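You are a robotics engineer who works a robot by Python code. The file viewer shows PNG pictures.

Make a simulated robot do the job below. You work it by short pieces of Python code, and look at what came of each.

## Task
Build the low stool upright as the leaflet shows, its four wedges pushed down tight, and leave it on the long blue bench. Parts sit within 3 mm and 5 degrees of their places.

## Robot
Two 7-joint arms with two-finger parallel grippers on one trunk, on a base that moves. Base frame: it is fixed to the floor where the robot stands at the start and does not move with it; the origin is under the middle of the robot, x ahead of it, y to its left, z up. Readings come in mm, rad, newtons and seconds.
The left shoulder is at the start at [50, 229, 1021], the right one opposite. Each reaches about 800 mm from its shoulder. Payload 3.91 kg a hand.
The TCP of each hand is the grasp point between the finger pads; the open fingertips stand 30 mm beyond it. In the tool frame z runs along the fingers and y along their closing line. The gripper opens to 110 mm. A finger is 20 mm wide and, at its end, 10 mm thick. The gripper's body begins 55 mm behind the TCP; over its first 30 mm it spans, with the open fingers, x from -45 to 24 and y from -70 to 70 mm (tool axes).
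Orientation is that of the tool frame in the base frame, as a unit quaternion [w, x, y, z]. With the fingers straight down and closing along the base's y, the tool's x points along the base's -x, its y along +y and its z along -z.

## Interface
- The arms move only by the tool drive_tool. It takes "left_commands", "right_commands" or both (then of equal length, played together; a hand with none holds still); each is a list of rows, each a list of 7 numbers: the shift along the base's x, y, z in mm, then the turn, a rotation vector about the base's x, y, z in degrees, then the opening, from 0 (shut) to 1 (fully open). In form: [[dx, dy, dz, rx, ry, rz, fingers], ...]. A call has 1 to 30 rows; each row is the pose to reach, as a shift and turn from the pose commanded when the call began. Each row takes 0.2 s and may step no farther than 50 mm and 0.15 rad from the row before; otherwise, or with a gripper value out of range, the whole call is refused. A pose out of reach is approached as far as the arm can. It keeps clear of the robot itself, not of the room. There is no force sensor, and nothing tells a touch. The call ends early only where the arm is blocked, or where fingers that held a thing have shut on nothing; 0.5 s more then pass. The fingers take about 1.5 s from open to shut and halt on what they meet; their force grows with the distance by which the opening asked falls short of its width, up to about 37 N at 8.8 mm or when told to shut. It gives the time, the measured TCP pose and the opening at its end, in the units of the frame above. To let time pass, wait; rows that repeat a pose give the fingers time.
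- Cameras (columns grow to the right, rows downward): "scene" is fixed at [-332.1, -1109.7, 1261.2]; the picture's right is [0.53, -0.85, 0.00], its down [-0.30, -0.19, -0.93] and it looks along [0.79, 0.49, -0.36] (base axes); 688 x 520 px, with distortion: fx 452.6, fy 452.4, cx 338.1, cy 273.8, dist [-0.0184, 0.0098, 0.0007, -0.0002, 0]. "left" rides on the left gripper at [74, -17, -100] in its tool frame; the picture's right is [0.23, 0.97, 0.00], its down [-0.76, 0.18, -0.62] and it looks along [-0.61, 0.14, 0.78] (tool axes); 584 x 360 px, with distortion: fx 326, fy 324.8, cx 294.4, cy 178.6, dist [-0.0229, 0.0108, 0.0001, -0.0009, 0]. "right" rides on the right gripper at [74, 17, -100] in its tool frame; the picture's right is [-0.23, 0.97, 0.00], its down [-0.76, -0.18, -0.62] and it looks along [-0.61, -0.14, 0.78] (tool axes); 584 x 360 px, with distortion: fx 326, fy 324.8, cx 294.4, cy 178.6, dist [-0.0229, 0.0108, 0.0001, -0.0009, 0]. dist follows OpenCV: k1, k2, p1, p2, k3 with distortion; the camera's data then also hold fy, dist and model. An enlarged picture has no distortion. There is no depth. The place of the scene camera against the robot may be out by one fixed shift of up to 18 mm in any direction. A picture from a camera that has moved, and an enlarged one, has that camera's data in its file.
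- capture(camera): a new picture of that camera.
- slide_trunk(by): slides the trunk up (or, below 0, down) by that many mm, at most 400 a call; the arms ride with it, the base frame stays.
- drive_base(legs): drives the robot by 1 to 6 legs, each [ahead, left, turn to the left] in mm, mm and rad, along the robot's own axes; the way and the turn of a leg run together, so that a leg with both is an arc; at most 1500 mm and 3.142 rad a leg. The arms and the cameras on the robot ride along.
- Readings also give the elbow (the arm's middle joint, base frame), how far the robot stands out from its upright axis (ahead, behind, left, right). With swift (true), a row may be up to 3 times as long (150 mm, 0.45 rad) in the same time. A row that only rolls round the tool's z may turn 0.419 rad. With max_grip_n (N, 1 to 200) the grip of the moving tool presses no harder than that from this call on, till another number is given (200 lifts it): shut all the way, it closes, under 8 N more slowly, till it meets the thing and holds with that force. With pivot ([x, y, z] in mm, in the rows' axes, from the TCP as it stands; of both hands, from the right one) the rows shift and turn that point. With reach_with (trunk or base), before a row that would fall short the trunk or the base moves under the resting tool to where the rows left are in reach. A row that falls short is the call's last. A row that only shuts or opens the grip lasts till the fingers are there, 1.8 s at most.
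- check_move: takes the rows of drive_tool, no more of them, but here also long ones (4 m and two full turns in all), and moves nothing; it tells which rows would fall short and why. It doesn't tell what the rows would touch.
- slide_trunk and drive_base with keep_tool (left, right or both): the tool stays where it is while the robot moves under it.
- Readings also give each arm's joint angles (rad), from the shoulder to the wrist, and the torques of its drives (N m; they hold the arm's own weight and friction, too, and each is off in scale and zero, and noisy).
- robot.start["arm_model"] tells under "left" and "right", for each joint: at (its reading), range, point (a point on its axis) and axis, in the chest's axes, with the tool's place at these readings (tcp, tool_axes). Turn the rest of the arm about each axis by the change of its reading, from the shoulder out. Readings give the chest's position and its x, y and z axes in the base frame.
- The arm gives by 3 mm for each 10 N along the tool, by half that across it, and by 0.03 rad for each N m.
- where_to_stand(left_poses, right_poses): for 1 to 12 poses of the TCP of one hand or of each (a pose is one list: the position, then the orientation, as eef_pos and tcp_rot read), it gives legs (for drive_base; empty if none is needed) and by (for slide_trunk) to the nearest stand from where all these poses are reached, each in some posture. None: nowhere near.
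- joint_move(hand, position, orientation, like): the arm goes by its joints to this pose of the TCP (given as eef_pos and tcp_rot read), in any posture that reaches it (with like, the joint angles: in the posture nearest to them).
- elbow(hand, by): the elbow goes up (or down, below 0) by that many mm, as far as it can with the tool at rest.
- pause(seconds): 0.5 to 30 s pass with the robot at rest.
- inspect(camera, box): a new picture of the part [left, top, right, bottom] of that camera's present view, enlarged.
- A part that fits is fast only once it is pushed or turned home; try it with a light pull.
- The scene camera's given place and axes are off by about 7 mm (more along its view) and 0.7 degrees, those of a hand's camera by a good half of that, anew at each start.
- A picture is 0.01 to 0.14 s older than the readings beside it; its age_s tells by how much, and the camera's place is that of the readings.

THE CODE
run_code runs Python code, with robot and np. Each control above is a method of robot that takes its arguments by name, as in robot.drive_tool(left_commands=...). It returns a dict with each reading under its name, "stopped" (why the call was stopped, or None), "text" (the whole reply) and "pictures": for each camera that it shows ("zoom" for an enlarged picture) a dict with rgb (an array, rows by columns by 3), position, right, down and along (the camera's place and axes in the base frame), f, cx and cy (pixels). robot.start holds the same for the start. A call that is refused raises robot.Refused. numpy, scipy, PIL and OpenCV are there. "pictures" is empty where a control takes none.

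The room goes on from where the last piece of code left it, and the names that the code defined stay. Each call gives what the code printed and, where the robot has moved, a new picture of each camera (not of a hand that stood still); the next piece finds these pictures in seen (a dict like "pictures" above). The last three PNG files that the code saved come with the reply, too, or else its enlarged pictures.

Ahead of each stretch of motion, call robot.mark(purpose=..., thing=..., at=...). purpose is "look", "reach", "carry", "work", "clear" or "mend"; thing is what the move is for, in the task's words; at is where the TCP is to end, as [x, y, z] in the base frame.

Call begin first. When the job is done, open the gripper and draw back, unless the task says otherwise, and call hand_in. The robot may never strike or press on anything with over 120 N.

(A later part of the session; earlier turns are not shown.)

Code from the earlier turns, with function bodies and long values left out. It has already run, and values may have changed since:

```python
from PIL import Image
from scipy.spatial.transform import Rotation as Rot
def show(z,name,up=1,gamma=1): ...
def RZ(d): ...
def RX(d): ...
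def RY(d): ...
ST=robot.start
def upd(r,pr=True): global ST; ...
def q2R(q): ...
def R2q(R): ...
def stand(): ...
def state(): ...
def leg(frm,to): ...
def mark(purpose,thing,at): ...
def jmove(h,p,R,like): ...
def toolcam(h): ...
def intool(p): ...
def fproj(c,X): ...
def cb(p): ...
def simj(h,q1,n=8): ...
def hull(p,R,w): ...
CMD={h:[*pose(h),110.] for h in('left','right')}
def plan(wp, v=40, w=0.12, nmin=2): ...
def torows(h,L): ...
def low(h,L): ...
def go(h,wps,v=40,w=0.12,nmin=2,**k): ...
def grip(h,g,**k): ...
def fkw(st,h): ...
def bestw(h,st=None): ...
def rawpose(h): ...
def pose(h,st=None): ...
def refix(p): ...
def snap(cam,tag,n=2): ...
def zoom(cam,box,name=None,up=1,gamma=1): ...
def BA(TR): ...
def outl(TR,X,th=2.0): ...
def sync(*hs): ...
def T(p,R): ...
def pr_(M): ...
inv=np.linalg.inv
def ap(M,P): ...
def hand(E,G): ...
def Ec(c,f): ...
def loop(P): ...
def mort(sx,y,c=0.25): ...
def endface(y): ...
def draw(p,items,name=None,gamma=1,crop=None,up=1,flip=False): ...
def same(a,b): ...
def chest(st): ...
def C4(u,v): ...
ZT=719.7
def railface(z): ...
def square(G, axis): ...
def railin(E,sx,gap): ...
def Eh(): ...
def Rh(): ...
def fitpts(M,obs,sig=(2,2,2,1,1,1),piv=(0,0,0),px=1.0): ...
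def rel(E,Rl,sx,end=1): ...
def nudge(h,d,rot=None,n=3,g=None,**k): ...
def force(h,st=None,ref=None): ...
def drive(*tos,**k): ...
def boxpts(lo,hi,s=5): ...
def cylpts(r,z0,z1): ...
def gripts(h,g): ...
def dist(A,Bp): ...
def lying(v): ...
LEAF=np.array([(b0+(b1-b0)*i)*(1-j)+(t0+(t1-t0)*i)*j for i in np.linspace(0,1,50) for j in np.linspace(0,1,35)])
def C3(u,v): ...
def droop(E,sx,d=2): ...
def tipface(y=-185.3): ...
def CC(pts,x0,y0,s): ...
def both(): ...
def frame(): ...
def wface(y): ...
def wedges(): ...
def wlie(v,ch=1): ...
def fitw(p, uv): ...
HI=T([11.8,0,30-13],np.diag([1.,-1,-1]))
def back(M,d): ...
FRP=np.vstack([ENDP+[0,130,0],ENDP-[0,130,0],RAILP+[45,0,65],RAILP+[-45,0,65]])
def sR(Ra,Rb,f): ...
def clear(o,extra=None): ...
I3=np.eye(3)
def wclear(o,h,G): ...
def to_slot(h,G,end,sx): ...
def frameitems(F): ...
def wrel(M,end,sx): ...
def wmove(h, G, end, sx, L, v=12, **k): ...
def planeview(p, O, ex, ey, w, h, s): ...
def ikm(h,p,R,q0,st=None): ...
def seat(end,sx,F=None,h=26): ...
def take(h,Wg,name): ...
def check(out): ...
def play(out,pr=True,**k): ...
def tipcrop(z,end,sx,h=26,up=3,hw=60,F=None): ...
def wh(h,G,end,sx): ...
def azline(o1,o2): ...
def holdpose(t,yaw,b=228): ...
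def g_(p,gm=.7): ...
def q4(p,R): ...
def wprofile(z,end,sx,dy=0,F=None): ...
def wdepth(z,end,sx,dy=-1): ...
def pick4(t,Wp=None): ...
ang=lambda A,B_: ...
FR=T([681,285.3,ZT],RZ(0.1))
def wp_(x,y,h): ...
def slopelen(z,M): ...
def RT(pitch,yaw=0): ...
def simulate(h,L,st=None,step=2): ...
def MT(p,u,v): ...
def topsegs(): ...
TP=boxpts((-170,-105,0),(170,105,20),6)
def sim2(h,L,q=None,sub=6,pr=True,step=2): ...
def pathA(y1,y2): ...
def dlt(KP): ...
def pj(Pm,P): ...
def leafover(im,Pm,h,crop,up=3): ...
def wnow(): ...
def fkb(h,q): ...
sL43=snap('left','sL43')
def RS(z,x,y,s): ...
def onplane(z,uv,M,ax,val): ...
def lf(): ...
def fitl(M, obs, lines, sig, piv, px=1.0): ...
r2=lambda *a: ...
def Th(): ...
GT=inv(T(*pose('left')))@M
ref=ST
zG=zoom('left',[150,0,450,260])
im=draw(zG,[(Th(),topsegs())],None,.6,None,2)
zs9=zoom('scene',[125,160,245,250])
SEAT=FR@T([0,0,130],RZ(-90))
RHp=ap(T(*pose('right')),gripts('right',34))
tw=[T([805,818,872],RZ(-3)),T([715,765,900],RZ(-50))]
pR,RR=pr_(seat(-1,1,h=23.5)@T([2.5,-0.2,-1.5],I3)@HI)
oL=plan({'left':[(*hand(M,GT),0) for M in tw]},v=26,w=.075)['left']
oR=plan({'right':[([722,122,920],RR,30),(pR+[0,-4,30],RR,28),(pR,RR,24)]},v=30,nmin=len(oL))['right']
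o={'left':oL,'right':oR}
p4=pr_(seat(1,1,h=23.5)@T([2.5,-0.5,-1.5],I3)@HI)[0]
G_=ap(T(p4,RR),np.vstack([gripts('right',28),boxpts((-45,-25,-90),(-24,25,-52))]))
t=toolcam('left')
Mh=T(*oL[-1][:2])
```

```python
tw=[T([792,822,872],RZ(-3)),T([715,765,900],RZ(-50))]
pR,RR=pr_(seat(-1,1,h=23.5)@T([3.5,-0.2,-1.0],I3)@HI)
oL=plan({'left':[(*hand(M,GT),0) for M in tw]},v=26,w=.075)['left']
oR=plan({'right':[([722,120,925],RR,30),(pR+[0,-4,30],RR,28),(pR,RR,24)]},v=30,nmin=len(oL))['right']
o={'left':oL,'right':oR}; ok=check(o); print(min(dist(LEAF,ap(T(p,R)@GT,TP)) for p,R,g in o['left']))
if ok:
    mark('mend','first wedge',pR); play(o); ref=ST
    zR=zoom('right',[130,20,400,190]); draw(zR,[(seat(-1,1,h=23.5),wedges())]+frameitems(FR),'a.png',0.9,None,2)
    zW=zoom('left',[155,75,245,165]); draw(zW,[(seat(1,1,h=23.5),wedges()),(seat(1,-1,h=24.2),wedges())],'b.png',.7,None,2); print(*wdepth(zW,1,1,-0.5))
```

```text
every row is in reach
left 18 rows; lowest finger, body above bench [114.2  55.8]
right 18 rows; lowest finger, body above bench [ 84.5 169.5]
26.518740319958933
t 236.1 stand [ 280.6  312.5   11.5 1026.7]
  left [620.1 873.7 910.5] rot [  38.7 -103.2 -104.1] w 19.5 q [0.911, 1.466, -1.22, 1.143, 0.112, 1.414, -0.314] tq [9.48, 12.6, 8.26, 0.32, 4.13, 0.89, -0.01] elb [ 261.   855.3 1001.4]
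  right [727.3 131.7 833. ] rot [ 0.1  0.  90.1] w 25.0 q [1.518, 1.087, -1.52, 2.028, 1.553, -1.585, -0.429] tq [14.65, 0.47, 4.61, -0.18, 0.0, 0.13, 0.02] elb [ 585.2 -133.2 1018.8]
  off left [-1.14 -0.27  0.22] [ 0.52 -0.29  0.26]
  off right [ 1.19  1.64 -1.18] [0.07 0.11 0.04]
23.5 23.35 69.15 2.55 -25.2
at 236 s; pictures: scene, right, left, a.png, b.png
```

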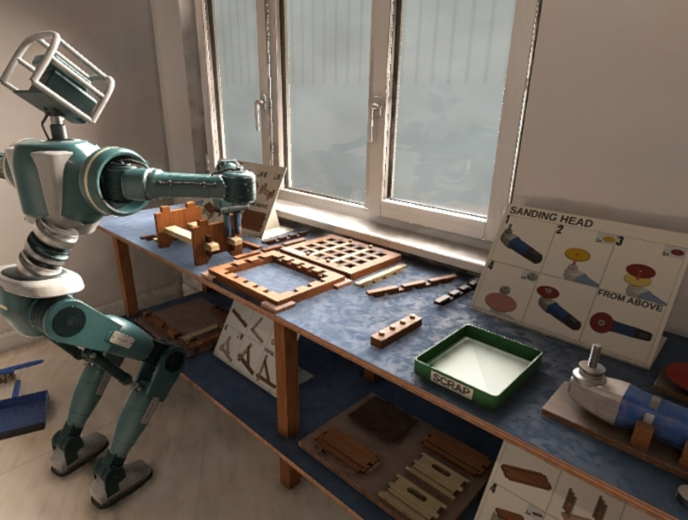

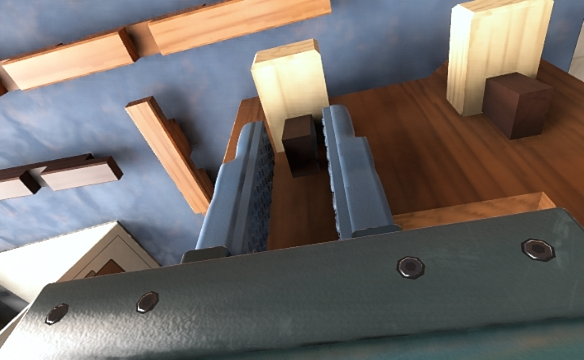

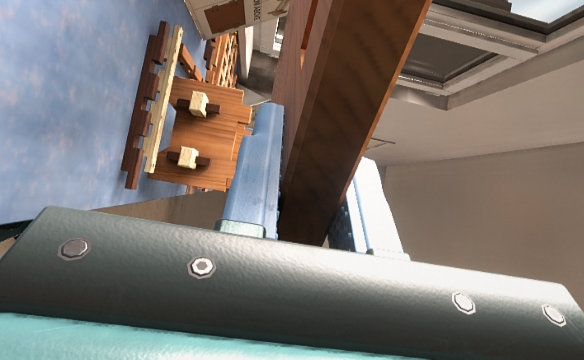

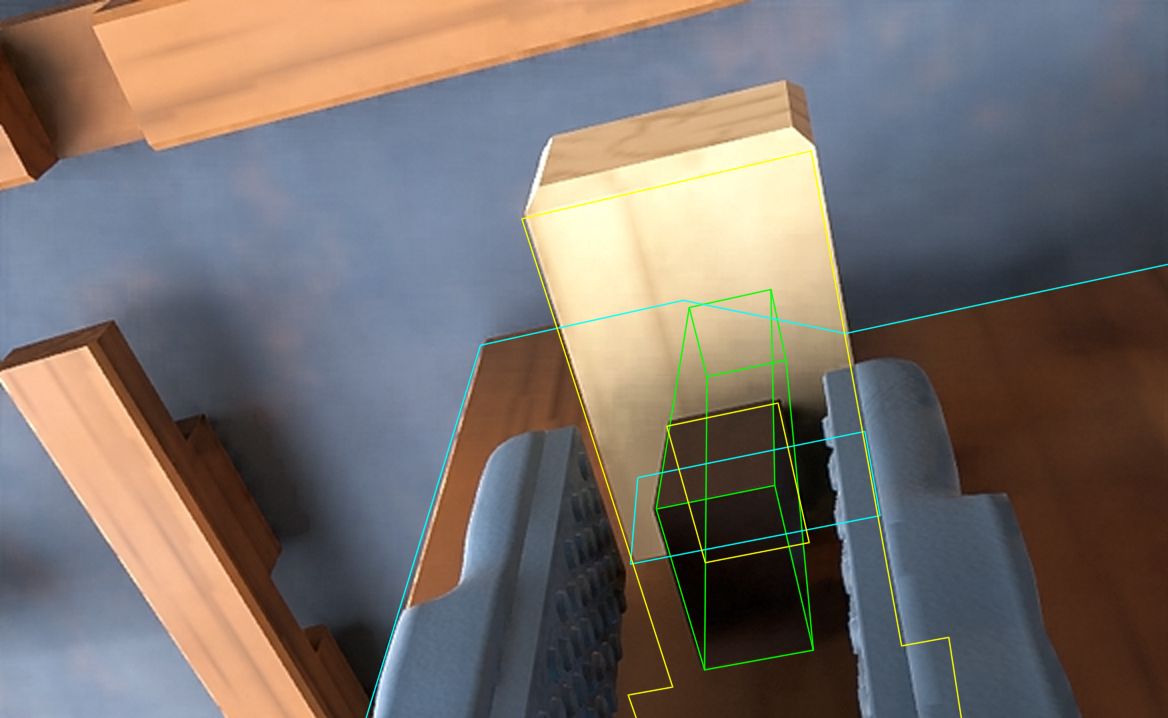

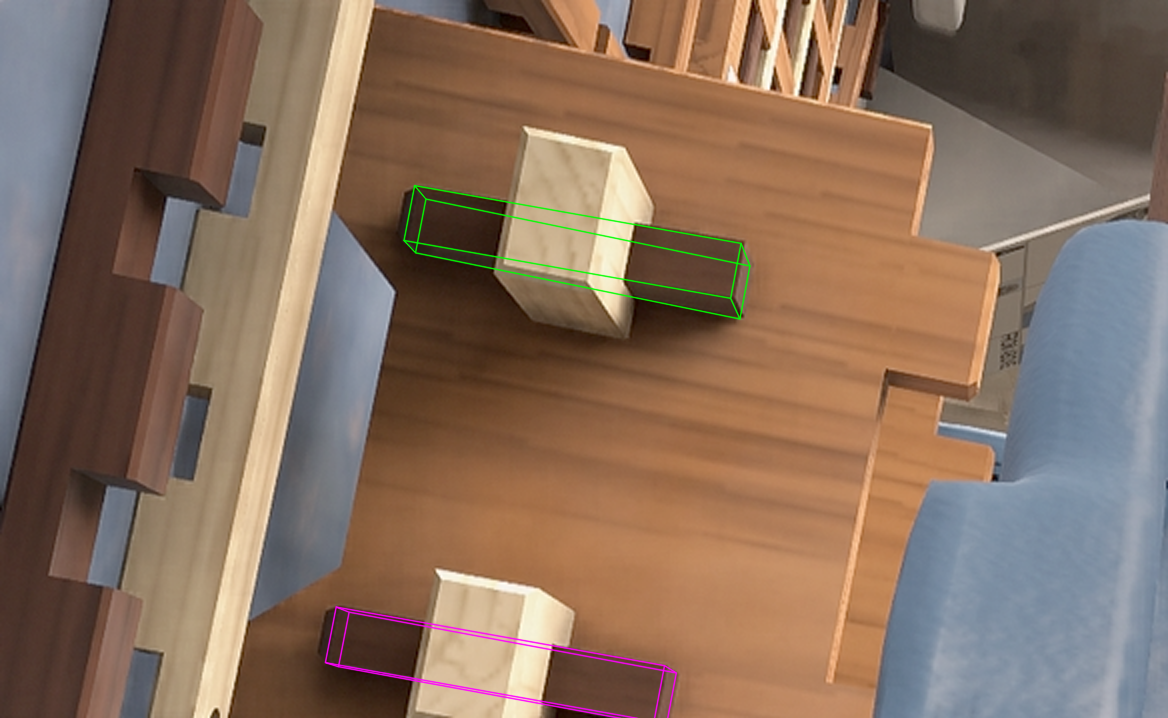

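```python
def wleft():
    z=zoom('left',[163,86,228,126]); z3=zoom('left',[153,138,218,178]); print('w4',*wdepth(z,1,1,0),'| w3',*wdepth(z3,1,-1,0)); return z
wleft()
p,R,_=CMD['right']; p=p+[-0.7,0,0]
play({'right':[(p,R,16),(p,R,0)]},pr=False); zN=pose('right')[0][2]; pN=p.copy(); wnow()
mark('mend','first wedge',p+[0,0,3])
nudge('right',[0,0,3.0],n=4,pr=False); print(force('right',ref=ref),pose('right')[0][2]-zN); z=wnow()
Image.fromarray(np.hstack([tipcrop(z,-1,-1),tipcrop(z,-1,1)])).save('b.png')
```

```text
w4 23.5 23.4 69.1 2.6 -25.15 | w3 24.35 24.25 69.1 2.65 -25.45
  off right [ 0.67  0.95 -0.9 ] [0.11 0.21 0.04]
t 237.1 23.85 23.45 69.4 2.4 -25.65 | 24.4 24.1 69.3 2.35 -25.65
  off right [ 0.59  0.33 -2.5 ] [ 0.09  0.19 -0.07]
[0.9 0.7 5.4] 1.4027973974629049
t 238.0 23.9 23.5 69.4 2.35 -24.65 | 24.4 24.05 69.35 2.35 -25.25
at 238 s; pictures: scene, right, b.png
```

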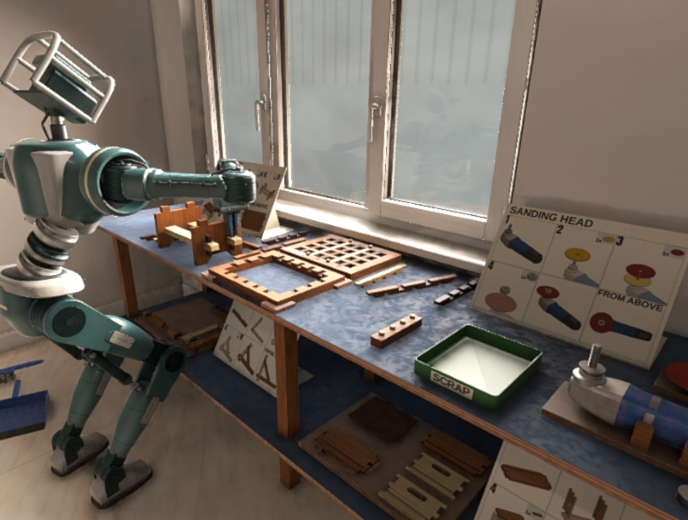

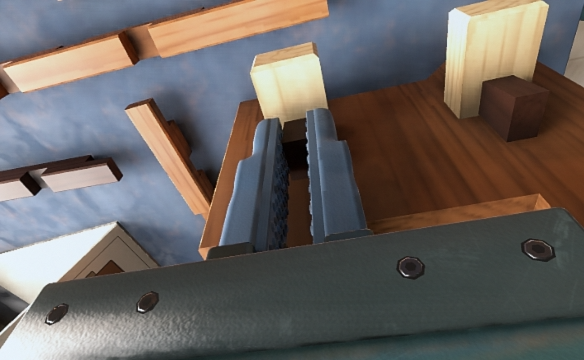

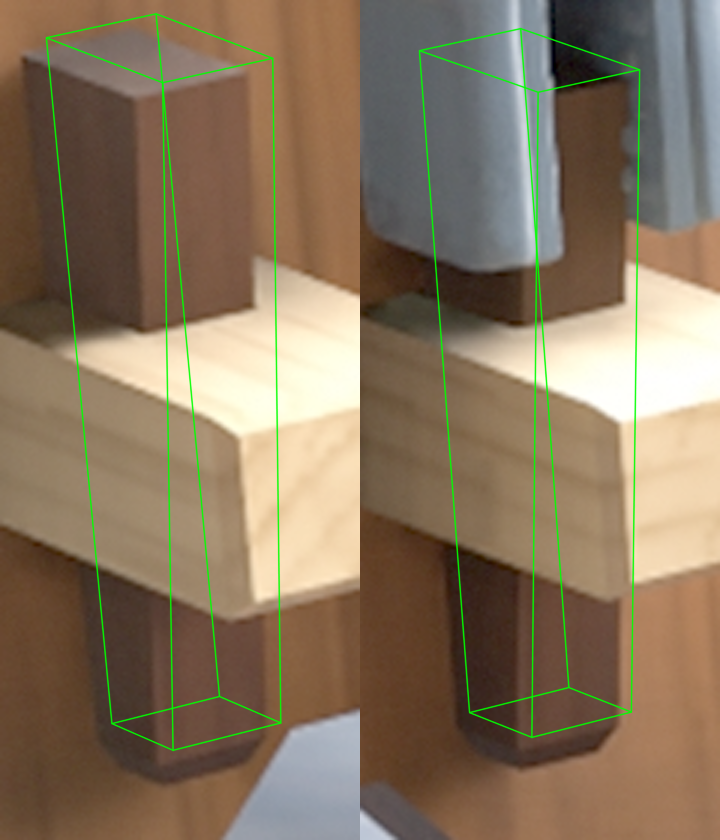

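```python
for i in range(3):
    upd(robot.pause(seconds=1.5),False); z=wnow(); print(force('right',ref=ref),pose('right')[0][2]-zN)
    if wdepth(z,-1,1)[1]>=24.0: break
Image.fromarray(np.hstack([tipcrop(z,-1,-1),tipcrop(z,-1,1)])).save('b.png')
```

```text
t 239.5 27.3 26.9 69.4 2.35 -25.55 | 24.5 24.2 69.3 2.4 -25.65
[ 0.7  2.4 -0.4] 3.590816160367581
at 240 s; pictures: scene, b.png
```

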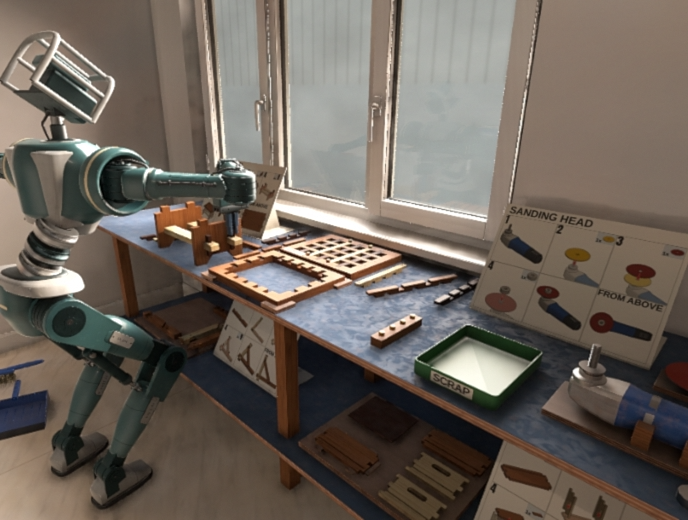

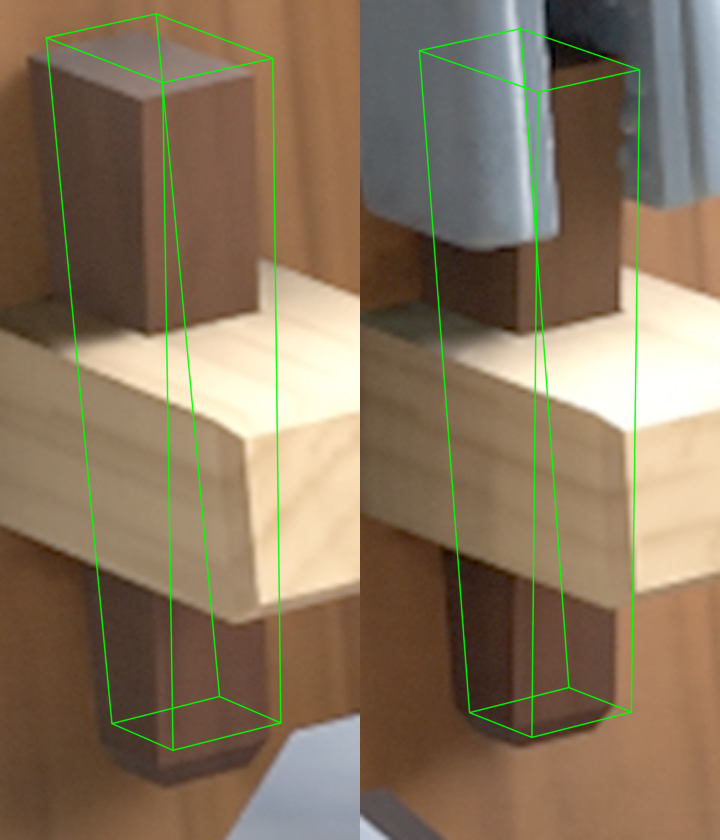

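```python
mark('mend','first wedge',CMD['right'][0]+[0,0,-5.8])
nudge('right',[0,0,-5.8],pr=False); print(force('right',ref=ref),pose('right')[0][2]-zN); z=wnow()
Image.fromarray(np.hstack([tipcrop(z,-1,-1),tipcrop(z,-1,1)])).save('b.png')
```

```text
off right [0.07 0.92 1.76] [0.2  0.04 0.09]
[ 0.4  0.4 -7.1] -0.14122759164331455
t 240.3 24.2 23.85 69.35 2.35 -25.65 | 24.45 24.2 69.25 2.4 -25.7
at 240 s; pictures: scene, right, b.png
```

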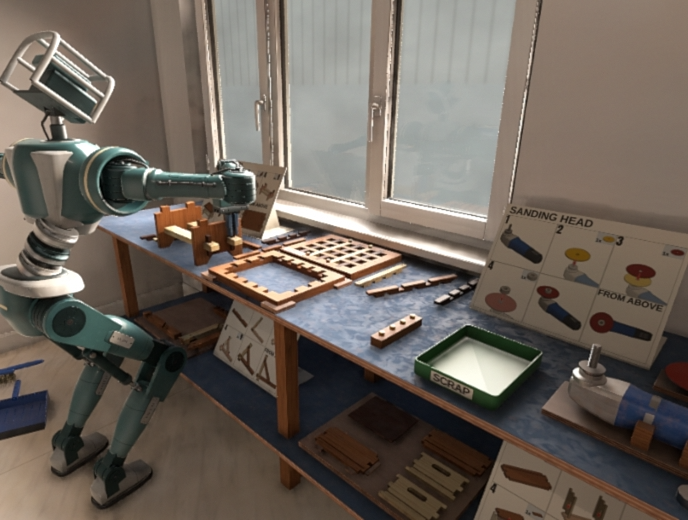

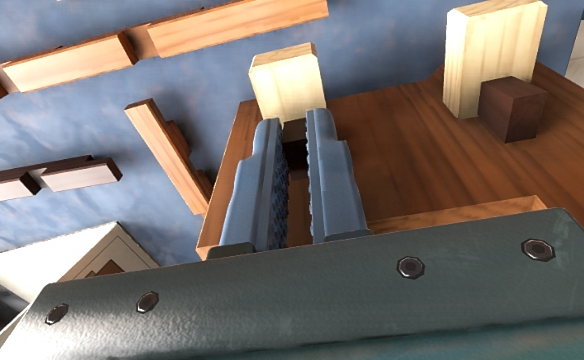

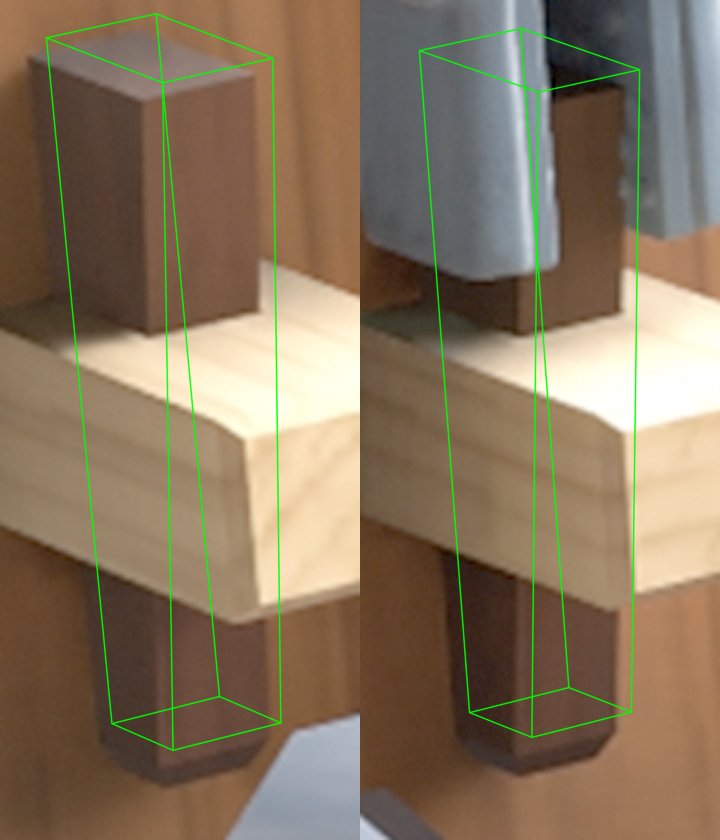

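```python
mark('work','first wedge',CMD['right'][0]+[0,0,3.9])
nudge('right',[0,0,3.9],n=2,pr=False); print(force('right',ref=ref),pose('right')[0][2]-zN); z=wnow()
Image.fromarray(np.hstack([tipcrop(z,-1,-1),tipcrop(z,-1,1)])).resize((360,420)).save('b.png')
```

```text
off right [ 0.21  0.63 -1.64] [0.19 0.31 0.09]
[ 2.3 -0.1  4.6] 0.3571235481445001
t 241.1 24.05 23.65 69.4 2.3 -25.6 | 24.5 24.25 69.25 2.4 -25.75
at 241 s; pictures: scene, b.png
```

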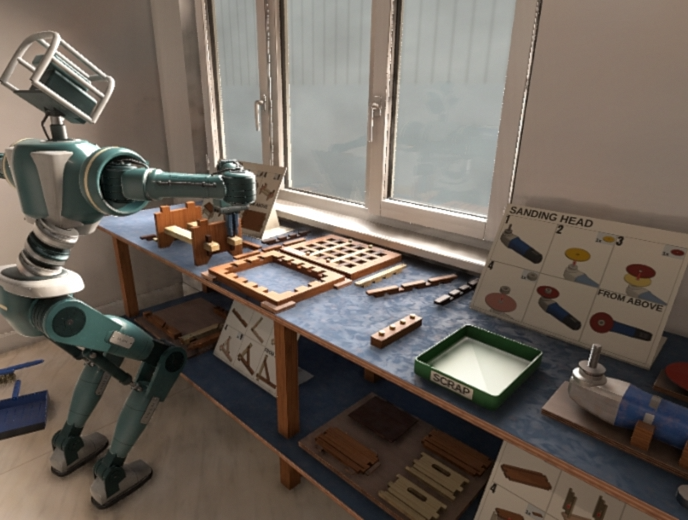

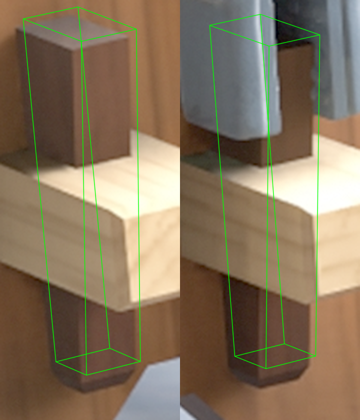

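```python
for i in range(2):
    upd(robot.pause(seconds=1.5),False); z=wnow(); print(force('right',ref=ref),pose('right')[0][2]-zN)
    if wdepth(z,-1,1)[1]>=24.05: break
Image.fromarray(np.hstack([tipcrop(z,-1,-1),tipcrop(z,-1,1)])).resize((360,420)).save('b.png')
```

```text
t 242.6 25.5 25.15 69.35 2.4 -25.75 | 24.45 24.25 69.2 2.35 -25.9
[ 0.1  0.3 -1. ] 1.810814953929139
at 243 s; pictures: scene, b.png
```

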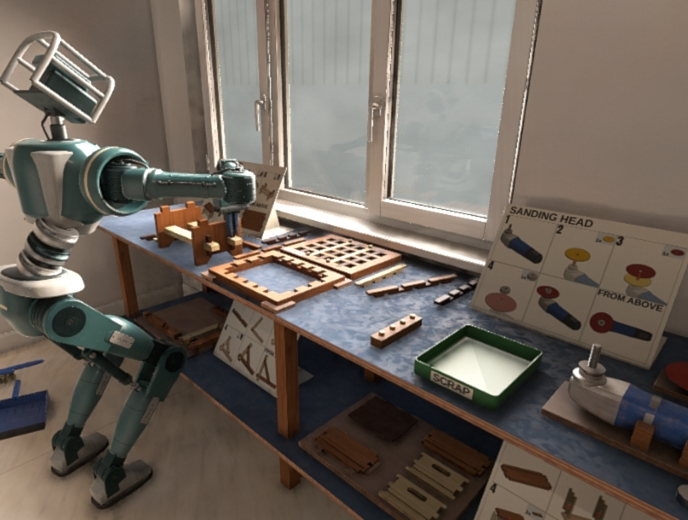

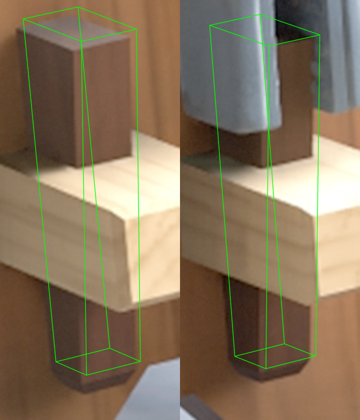

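```python
mark('work','first wedge',CMD['right'][0]+[0,0,-2.8])
nudge('right',[0,0,-2.8],n=2,pr=False); print(force('right',ref=ref),pose('right')[0][2]-zN); z=wnow()
Image.fromarray(np.hstack([tipcrop(z,-1,-1),tipcrop(z,-1,1)])).resize((360,420)).save('b.png')
```

```text
off right [1.29 0.31 0.73] [ 0.24  0.08 -0.03]
[ 2.3  2.6 -6.3] -0.06867685164934301
t 243.3 24.15 23.9 69.25 2.4 -25.8 | 24.45 24.25 69.2 2.35 -25.85
at 243 s; pictures: scene, b.png
```

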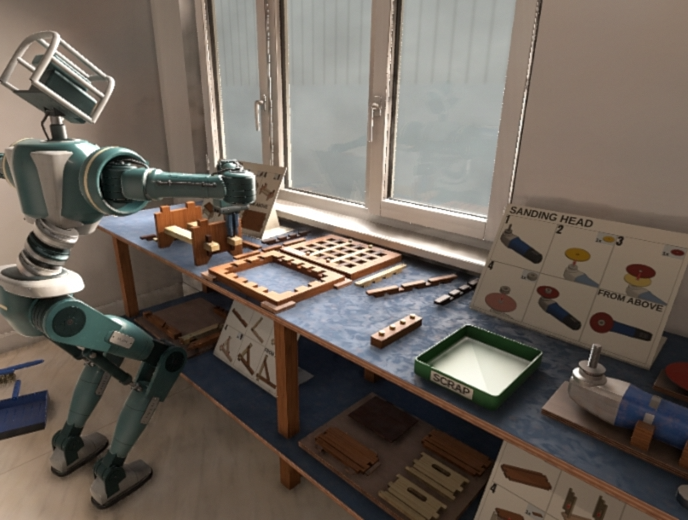

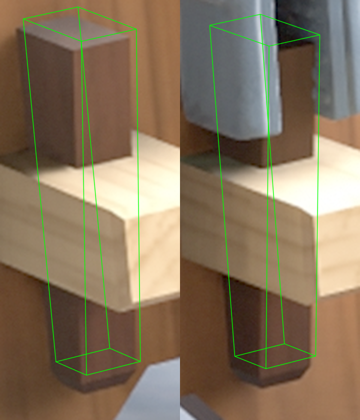

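```python
p,R,_=CMD['right']; p=p+[0,0,1.6]
mark('clear','first wedge',p+[0,-8,30])
play({'right':[(p,R,0),(p,R,26)]},pr=False); wnow()
p4=pr_(seat(1,1,h=23.5)@T([4.0,-0.6,-0.5],I3)@HI)[0]
o=plan({'right':[(p+[0,-8,35],RR,26),([726,135,925],RR,26),([726,290,945],RR,26),([726,440,928],RR,26),(p4+[0,7,35],RR,26),(p4,RR,24)]},v=34)
ok=check(o); clear(o,ap(Th(),TP))
if ok:
    mark('mend','fourth wedge',p4); play(o); ref=ST; wnow(); wleft()
    zW=zoom('left',[155,60,275,150]); draw(zW,[(seat(1,1,h=23.5),wedges())],'b.png',.7,None,2)
```

```text
off right [ 0.43 -0.32 -0.49] [ 0.13  0.12 -0.08]
t 243.9 24.75 23.75 70.0 2.35 -25.8 | 24.45 24.25 69.2 2.35 -25.85
every row is in reach
right 17 rows; lowest finger, body above bench [ 85. 170.]
right to things [ 10.  13.  11.  27.  34.  44.  72. 105. 101.  68.  42.  36.  30.  14.  13.   9.   4.]
hand to hand [677. 683. 684. 678. 657. 626. 589. 553. 520. 482. 444. 410. 388. 378. 369. 366. 367.]
t 248.1 stand [ 280.6  312.5   11.5 1024.2]
  left [620.3 874.6 911.3] rot [  38.5 -103.4 -103.6] w 19.5 q [0.915, 1.468, -1.216, 1.143, 0.113, 1.415, -0.3] tq [9.41, 12.06, 8.28, 0.3, 4.3, 0.81, 0.01] elb [260.1 851.  997.2]
  right [725.8 441.3 834.8] rot [ 0.3  0.  90.2] w 25.6 q [1.59, 0.106, -1.593, 1.384, 1.597, -1.552, -0.093] tq [20.98, -0.37, 5.12, -0.89, 0.02, 0.14, 0.03] elb [ 682.1  141.9 1028. ]
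  off right [-0.52  0.13  0.13] [0.15 0.2  0.11]
t 248.1 23.9 23.75 69.15 2.4 -25.75 | 24.45 24.3 69.15 2.4 -25.85
w4 24.95 23.7 70.25 2.7 -25.15 | w3 24.4 24.25 69.15 2.7 -25.35
at 248 s; pictures: scene, right, b.png
```

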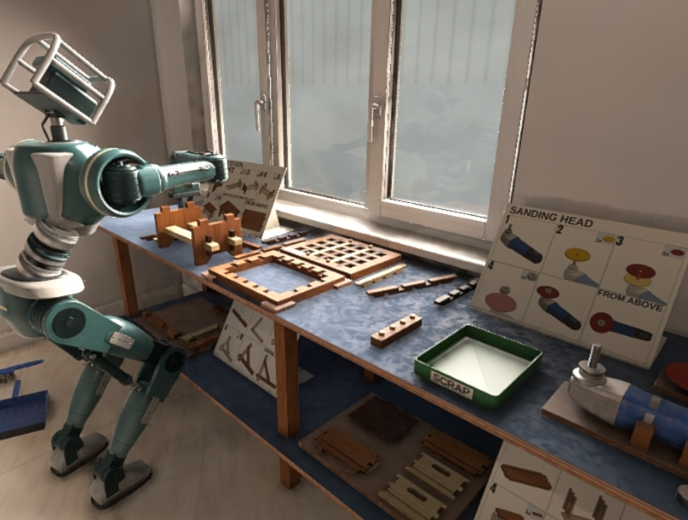

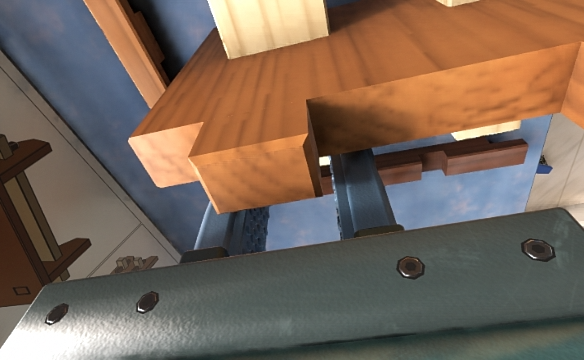

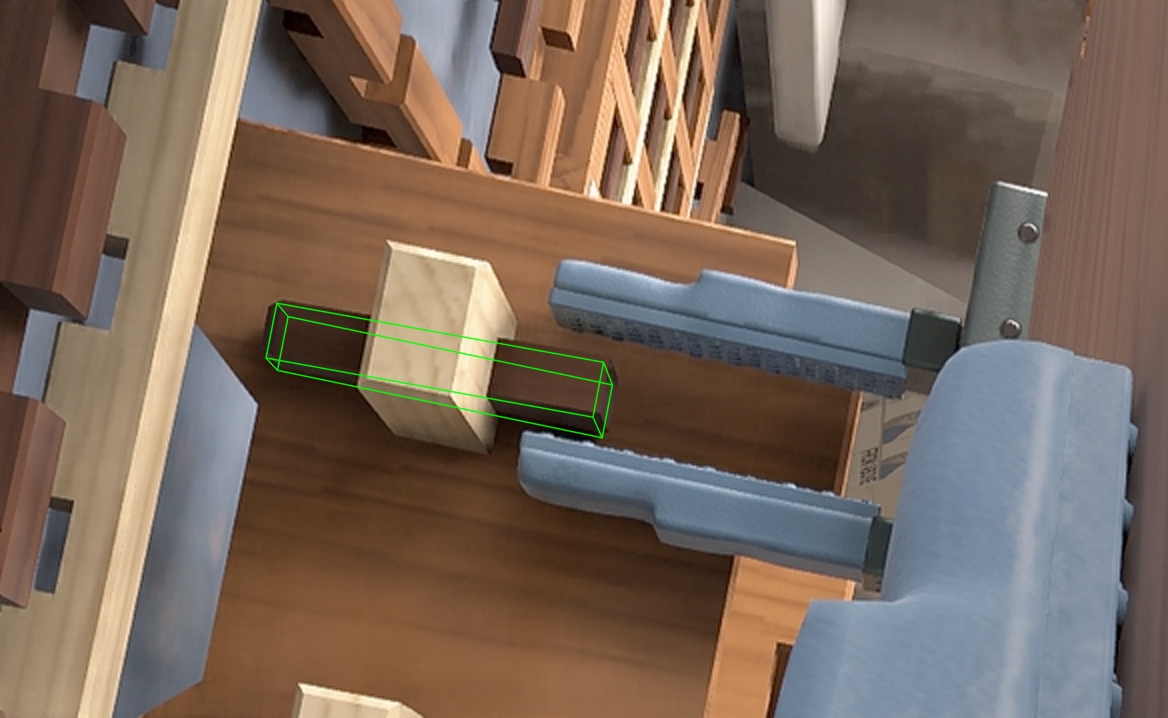

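```python
p,R,_=CMD['right']; p=p+[0.5,0,0]
play({'right':[(p,R,16),(p,R,0)]},pr=False); zN=pose('right')[0][2]; wleft(); print(force('right',ref=ref))
nudge('right',[0,0,1.1],n=2,pr=False); print(force('right',ref=ref),pose('right')[0][2]-zN); z=wleft()
if wdepth(z,1,1,0)[1]<24.05:
    upd(robot.pause(seconds=1.0),False); z=wleft(); print(force('right',ref=ref),pose('right')[0][2]-zN)
show(z,'b.png',1,.6)
```

```text
off right [ 0.46 -0.06  1.22] [0.09 0.27 0.05]
w4 23.95 23.7 69.25 2.65 -26.3 | w3 24.45 24.25 69.2 2.65 -26.35
[ 0.9  1.5 -2.1]
  off right [ 1.06 -0.15  0.13] [ 0.09  0.27 -0.  ]
[ 1.2 -1.9  0.8] 0.01440975948708001
w4 24.8 23.7 70.1 2.65 -25.25 | w3 24.4 24.25 69.15 2.65 -25.5
w4 24.95 23.8 70.15 2.7 -25.25 | w3 24.45 24.3 69.15 2.65 -25.55
[ 0.5 -1.8  0.8] -0.8162102429924971
at 251 s; pictures: scene, right, b.png
```

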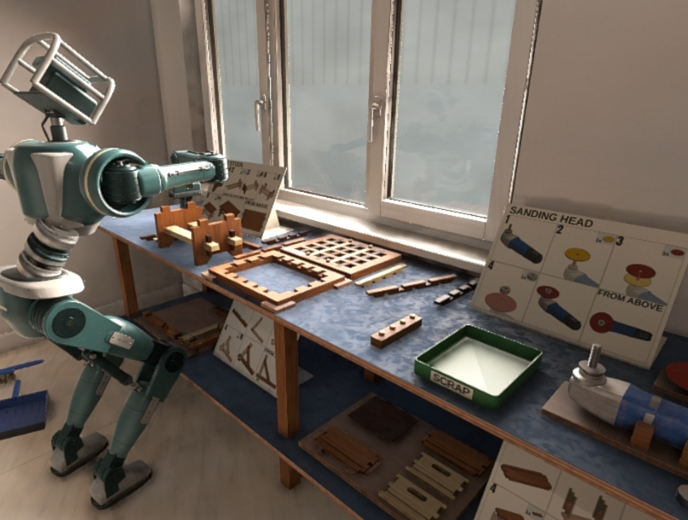

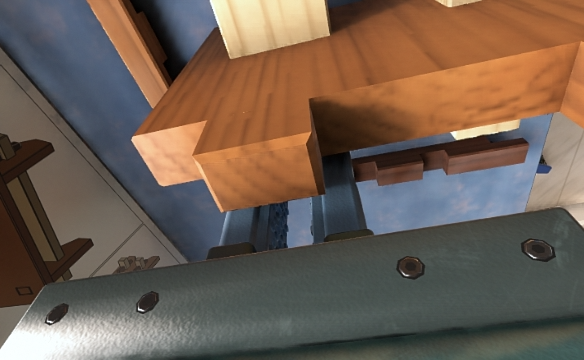

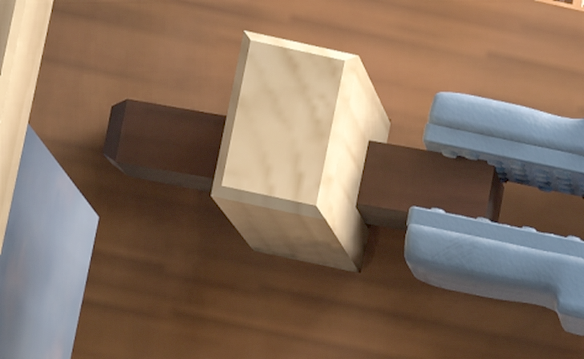

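```python
nudge('right',[0,0,0.7],n=4,pr=False); print(force('right',ref=ref),pose('right')[0][2]-zN); z=wleft()
if wdepth(z,1,1,0)[1]<24.0:
    upd(robot.pause(seconds=1.0),False); z=wleft(); print(force('right',ref=ref),pose('right')[0][2]-zN)
wnow(); show(z,'b.png',1,.6)
```

```text
off right [ 0.31 -0.32 -0.02] [0.08 0.24 0.  ]
[-0.5  0.4  3.4] 0.5657858498673249
w4 25.0 23.95 70.05 2.7 -24.9 | w3 24.5 24.25 69.25 2.65 -25.45
w4 26.05 25.85 69.2 2.7 -26.15 | w3 24.45 24.25 69.2 2.65 -26.25
[ 0.3  1.5 -0.9] 0.9920634896545835
t 252.6 23.95 23.85 69.1 2.4 -25.75 | 24.45 24.3 69.15 2.35 -25.7
at 253 s; pictures: scene, b.png
```

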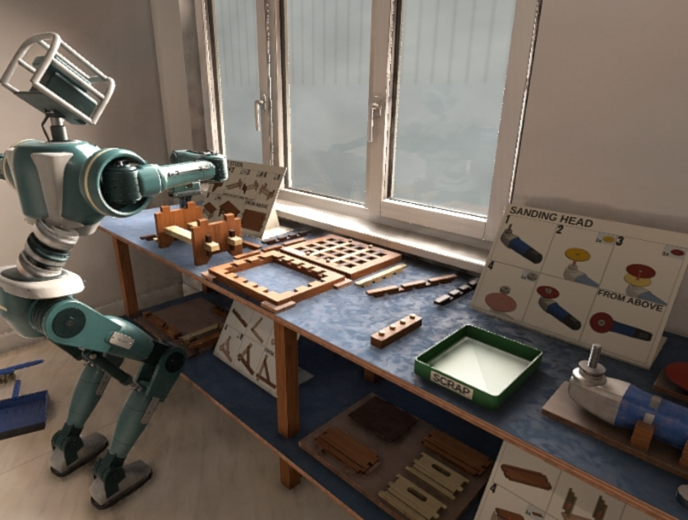

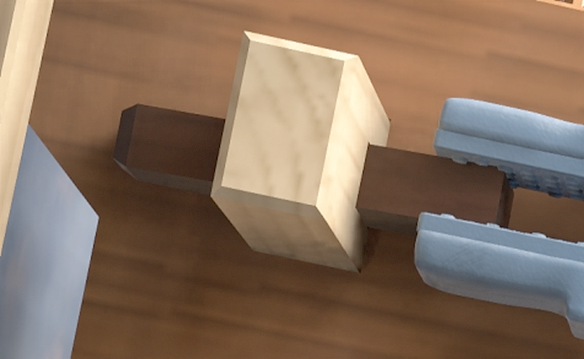

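```python
mark('work','fourth wedge',CMD['right'][0]+[0,0,-3.0])
nudge('right',[0,0,-3.0],n=2,pr=False); print(force('right',ref=ref),pose('right')[0][2]-zN); z=wleft(); show(z,'b.png',1,.6)
```

```text
off right [0.45 0.19 2.94] [-0.04  0.25  0.06]
[-0.4  1.3 -4.4] 0.523857341992084
w4 24.8 24.6 69.2 2.65 -26.4 | w3 24.45 24.25 69.2 2.65 -26.45
at 253 s; pictures: scene, b.png
```

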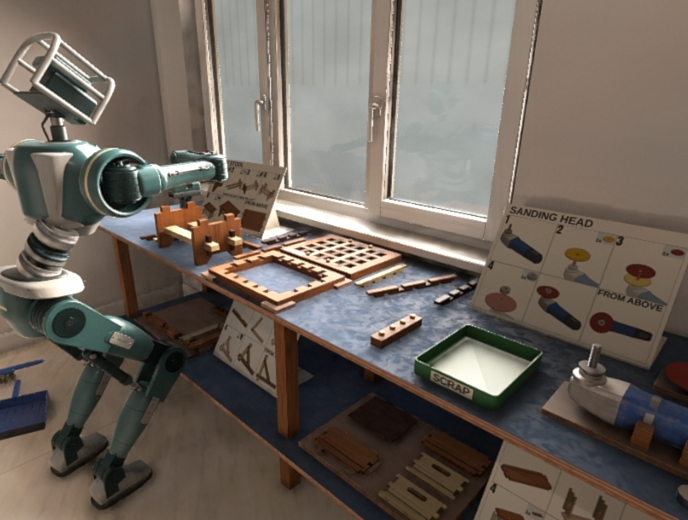

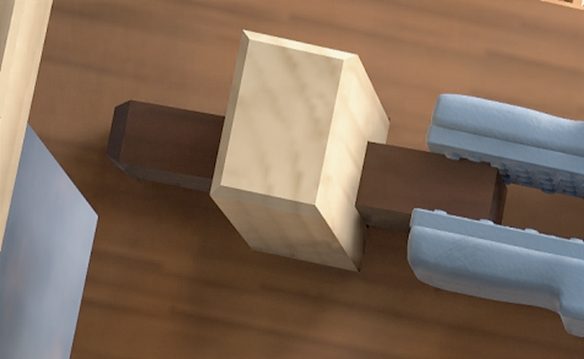

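```python
nudge('right',[0,0,-0.9],n=2,pr=False); print(force('right',ref=ref),pose('right')[0][2]-zN); z=wleft(); show(z,'b.png',1,.6)
```

```text
off right [ 0.64 -0.55  2.37] [-0.07  0.23 -0.06]
[-1.  -0.3 -6.2] -0.9477885194581859
w4 24.95 23.95 70.0 2.6 -26.5 | w3 24.45 24.25 69.2 2.65 -26.5
at 254 s; pictures: scene, b.png
```

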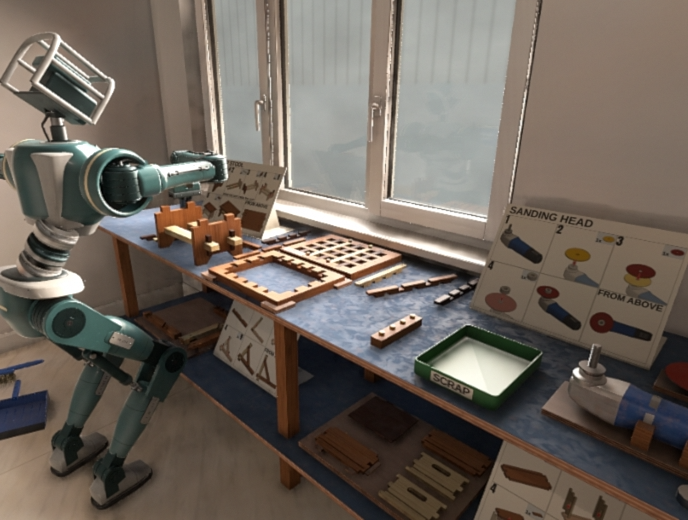

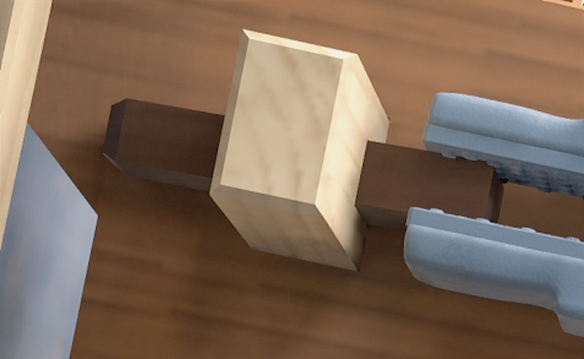

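```python
p,R,_=CMD['right']; p=p+[0,0,2.1]
mark('clear','fourth wedge',[690,162,985])
play({'right':[(p,R,0),(p,R,26)]},pr=False); wleft()
tw=[T([705,720,903],RZ(-60)),T([690,520,903],RZ(-82)),T([681,335,897],RZ(-89.5)),T([0,0,30],I3)@SEAT]
oR=plan({'right':[(p+[0,8,35],RR,28),([724,438,925],RR,30),([710,330,975],RR,34),([690,162,985],RR,34)]},v=38)['right']
oL=plan({'left':[(*hand(M,GT),0) for M in tw]},v=28,w=.075)['left']
oL=[tuple(CMD['left'])]*3+oL; oR=oR+[oR[-1]]*(len(oL)-len(oR))
o={'left':oL,'right':oR}; ok=check(o); clear(o)
d=np.array([dist(ap(T(*b[:2]),gripts('right',34)),ap(T(*a[:2])@GT,TP)) for a,b in zip(oL,oR)]).round(); print('top to right hand',d)
d2=np.array([dist(np.vstack([LEAF,ap(FR,FRP)]),ap(T(p,R)@GT,TP)) for p,R,g in oL]).round(); print('top to things',d2)
```

```text
off right [-0.12 -0.72  0.22] [-0.09  0.12  0.  ]
w4 25.15 23.8 70.35 2.65 -25.45 | w3 24.45 24.25 69.2 2.65 -25.75
every row is in reach
left 22 rows; lowest finger, body above bench [156.3 100.4]
right 22 rows; lowest finger, body above bench [ 98.9 183.9]
left to things [349. 349. 349. 346. 339. 329. 316. 302. 288. 264. 236. 209. 185. 163. 142. 119.  92.  67.  44.  29.  25.  19.]
right to things [ 11.  14.  17.  40.  59.  84. 111. 132. 107.  90.  85.  85.  85.  85.  85.  85.  85.  85.  85.  85.  85.  85.]
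hand to hand [365. 369. 382. 398. 424. 450. 468. 479. 486. 493. 491. 476. 449. 423. 397. 369. 341. 313. 286. 260. 241. 232.]
top to right hand [ 86.  95. 113. 125. 144. 163. 178. 187. 195. 202. 203. 192. 167. 141. 115.  89.  65.  45.  37.  42.  51.  55.]
top to things [77. 77. 77. 77. 83. 96. 87. 66. 42. 33. 33. 33. 33. 33. 33. 32. 31. 30. 28. 23. 14. 10.]
at 254 s; pictures: scene, right, 1333_zoom.png, 1334_zoom.png
```

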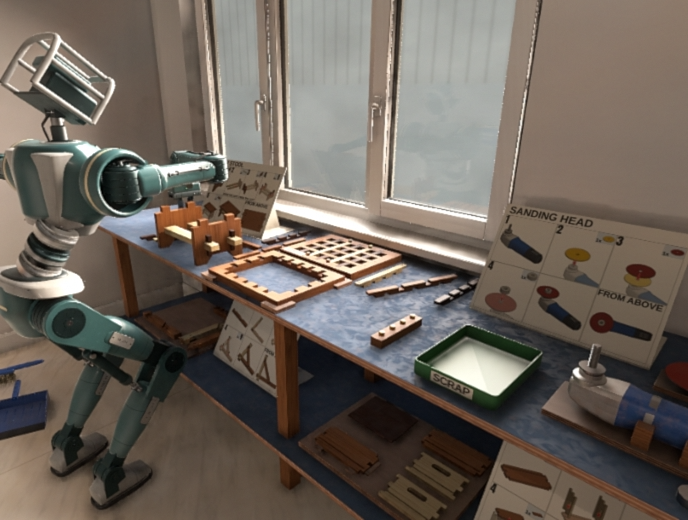

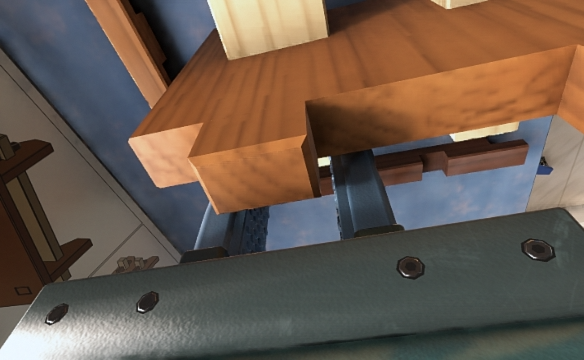

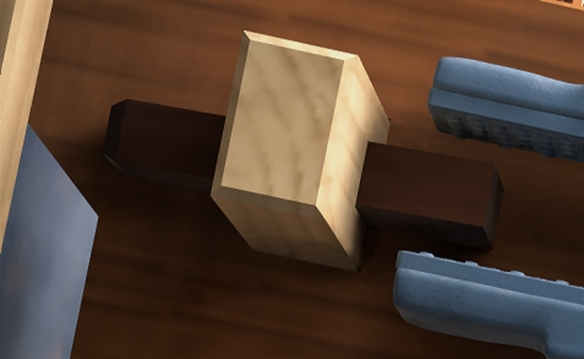

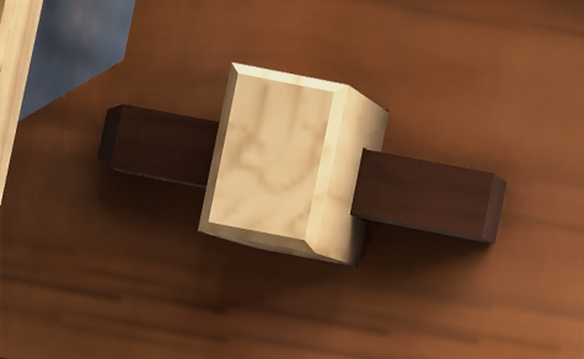

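```python
mark('carry','stool top',oL[-1][0]); play(o); ref=ST
def tenons():
    o=[]
    for y in(-130,130):
        for x in(-50,50):
            for z,i in((148,0),(130,0)): o+=loop([np.array([x+a*(15-i),y+b*(10-i),z]) for a,b in((-1,-1),(1,-1),(1,1),(-1,1))])
    return o
def trel(M):
    D=inv(SEAT)@M
    with np.printoptions(precision=2): print('left end',SEAT[:3,:3]@(ap(D,[-130,0,0])-[-130,0,0]),'right end',SEAT[:3,:3]@(ap(D,[130,0,0])-[130,0,0]),'angles',SEAT[:3,:3]@np.degrees(Rot.from_matrix(D[:3,:3]).as_rotvec()))
trel(Th())
sR44=snap('right','sR44'); draw(sR44,[(Th(),topsegs()),(FR,tenons())],'a.png',1.0)
sL44=snap('left','sL44'); Image.fromarray(np.rot90(draw(sL44,[(Th(),topsegs()),(FR,tenons())],None,.6,(300,0,900,520),2))).save('b.png')
zs10=zoom('scene',[135,180,265,270]); draw(zs10,[(Th(),topsegs()),(FR,tenons())],'c.png',.7,None,2);
```

```text
t 259.5 stand [ 280.6  312.5   11.5 1026. ]
  left [678.1 430.  891.7] rot [   1.5 -126.5 -127.4] w 19.6 q [1.091, 0.834, -1.356, 1.744, -0.272, 0.869, -0.117] tq [12.25, -0.89, 8.32, 2.83, 3.43, 0.31, 0.06] elb [434.8 791.9 925.3]
  right [689.4 161.8 987.4] rot [ 0.2  0.1 90.1] w 35.0 q [1.881, 0.976, -1.417, 2.023, 1.922, -1.855, -0.257] tq [13.62, -1.64, 4.27, -1.56, -0.08, 0.27, 0.05] elb [ 599.1 -109.8 1085. ]
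  off left [-0.89  0.95  1.73] [ 0.22 -0.54  0.39]
  off right [-0.56 -0.23  2.43] [0.08 0.2  0.03]
left end [-0.69  1.   31.7 ] right end [ 1.09  1.01 30.74] angles [ 0.22 -0.54  0.39]
at 259 s; pictures: scene, right, left, a.png, b.png, c.png
```

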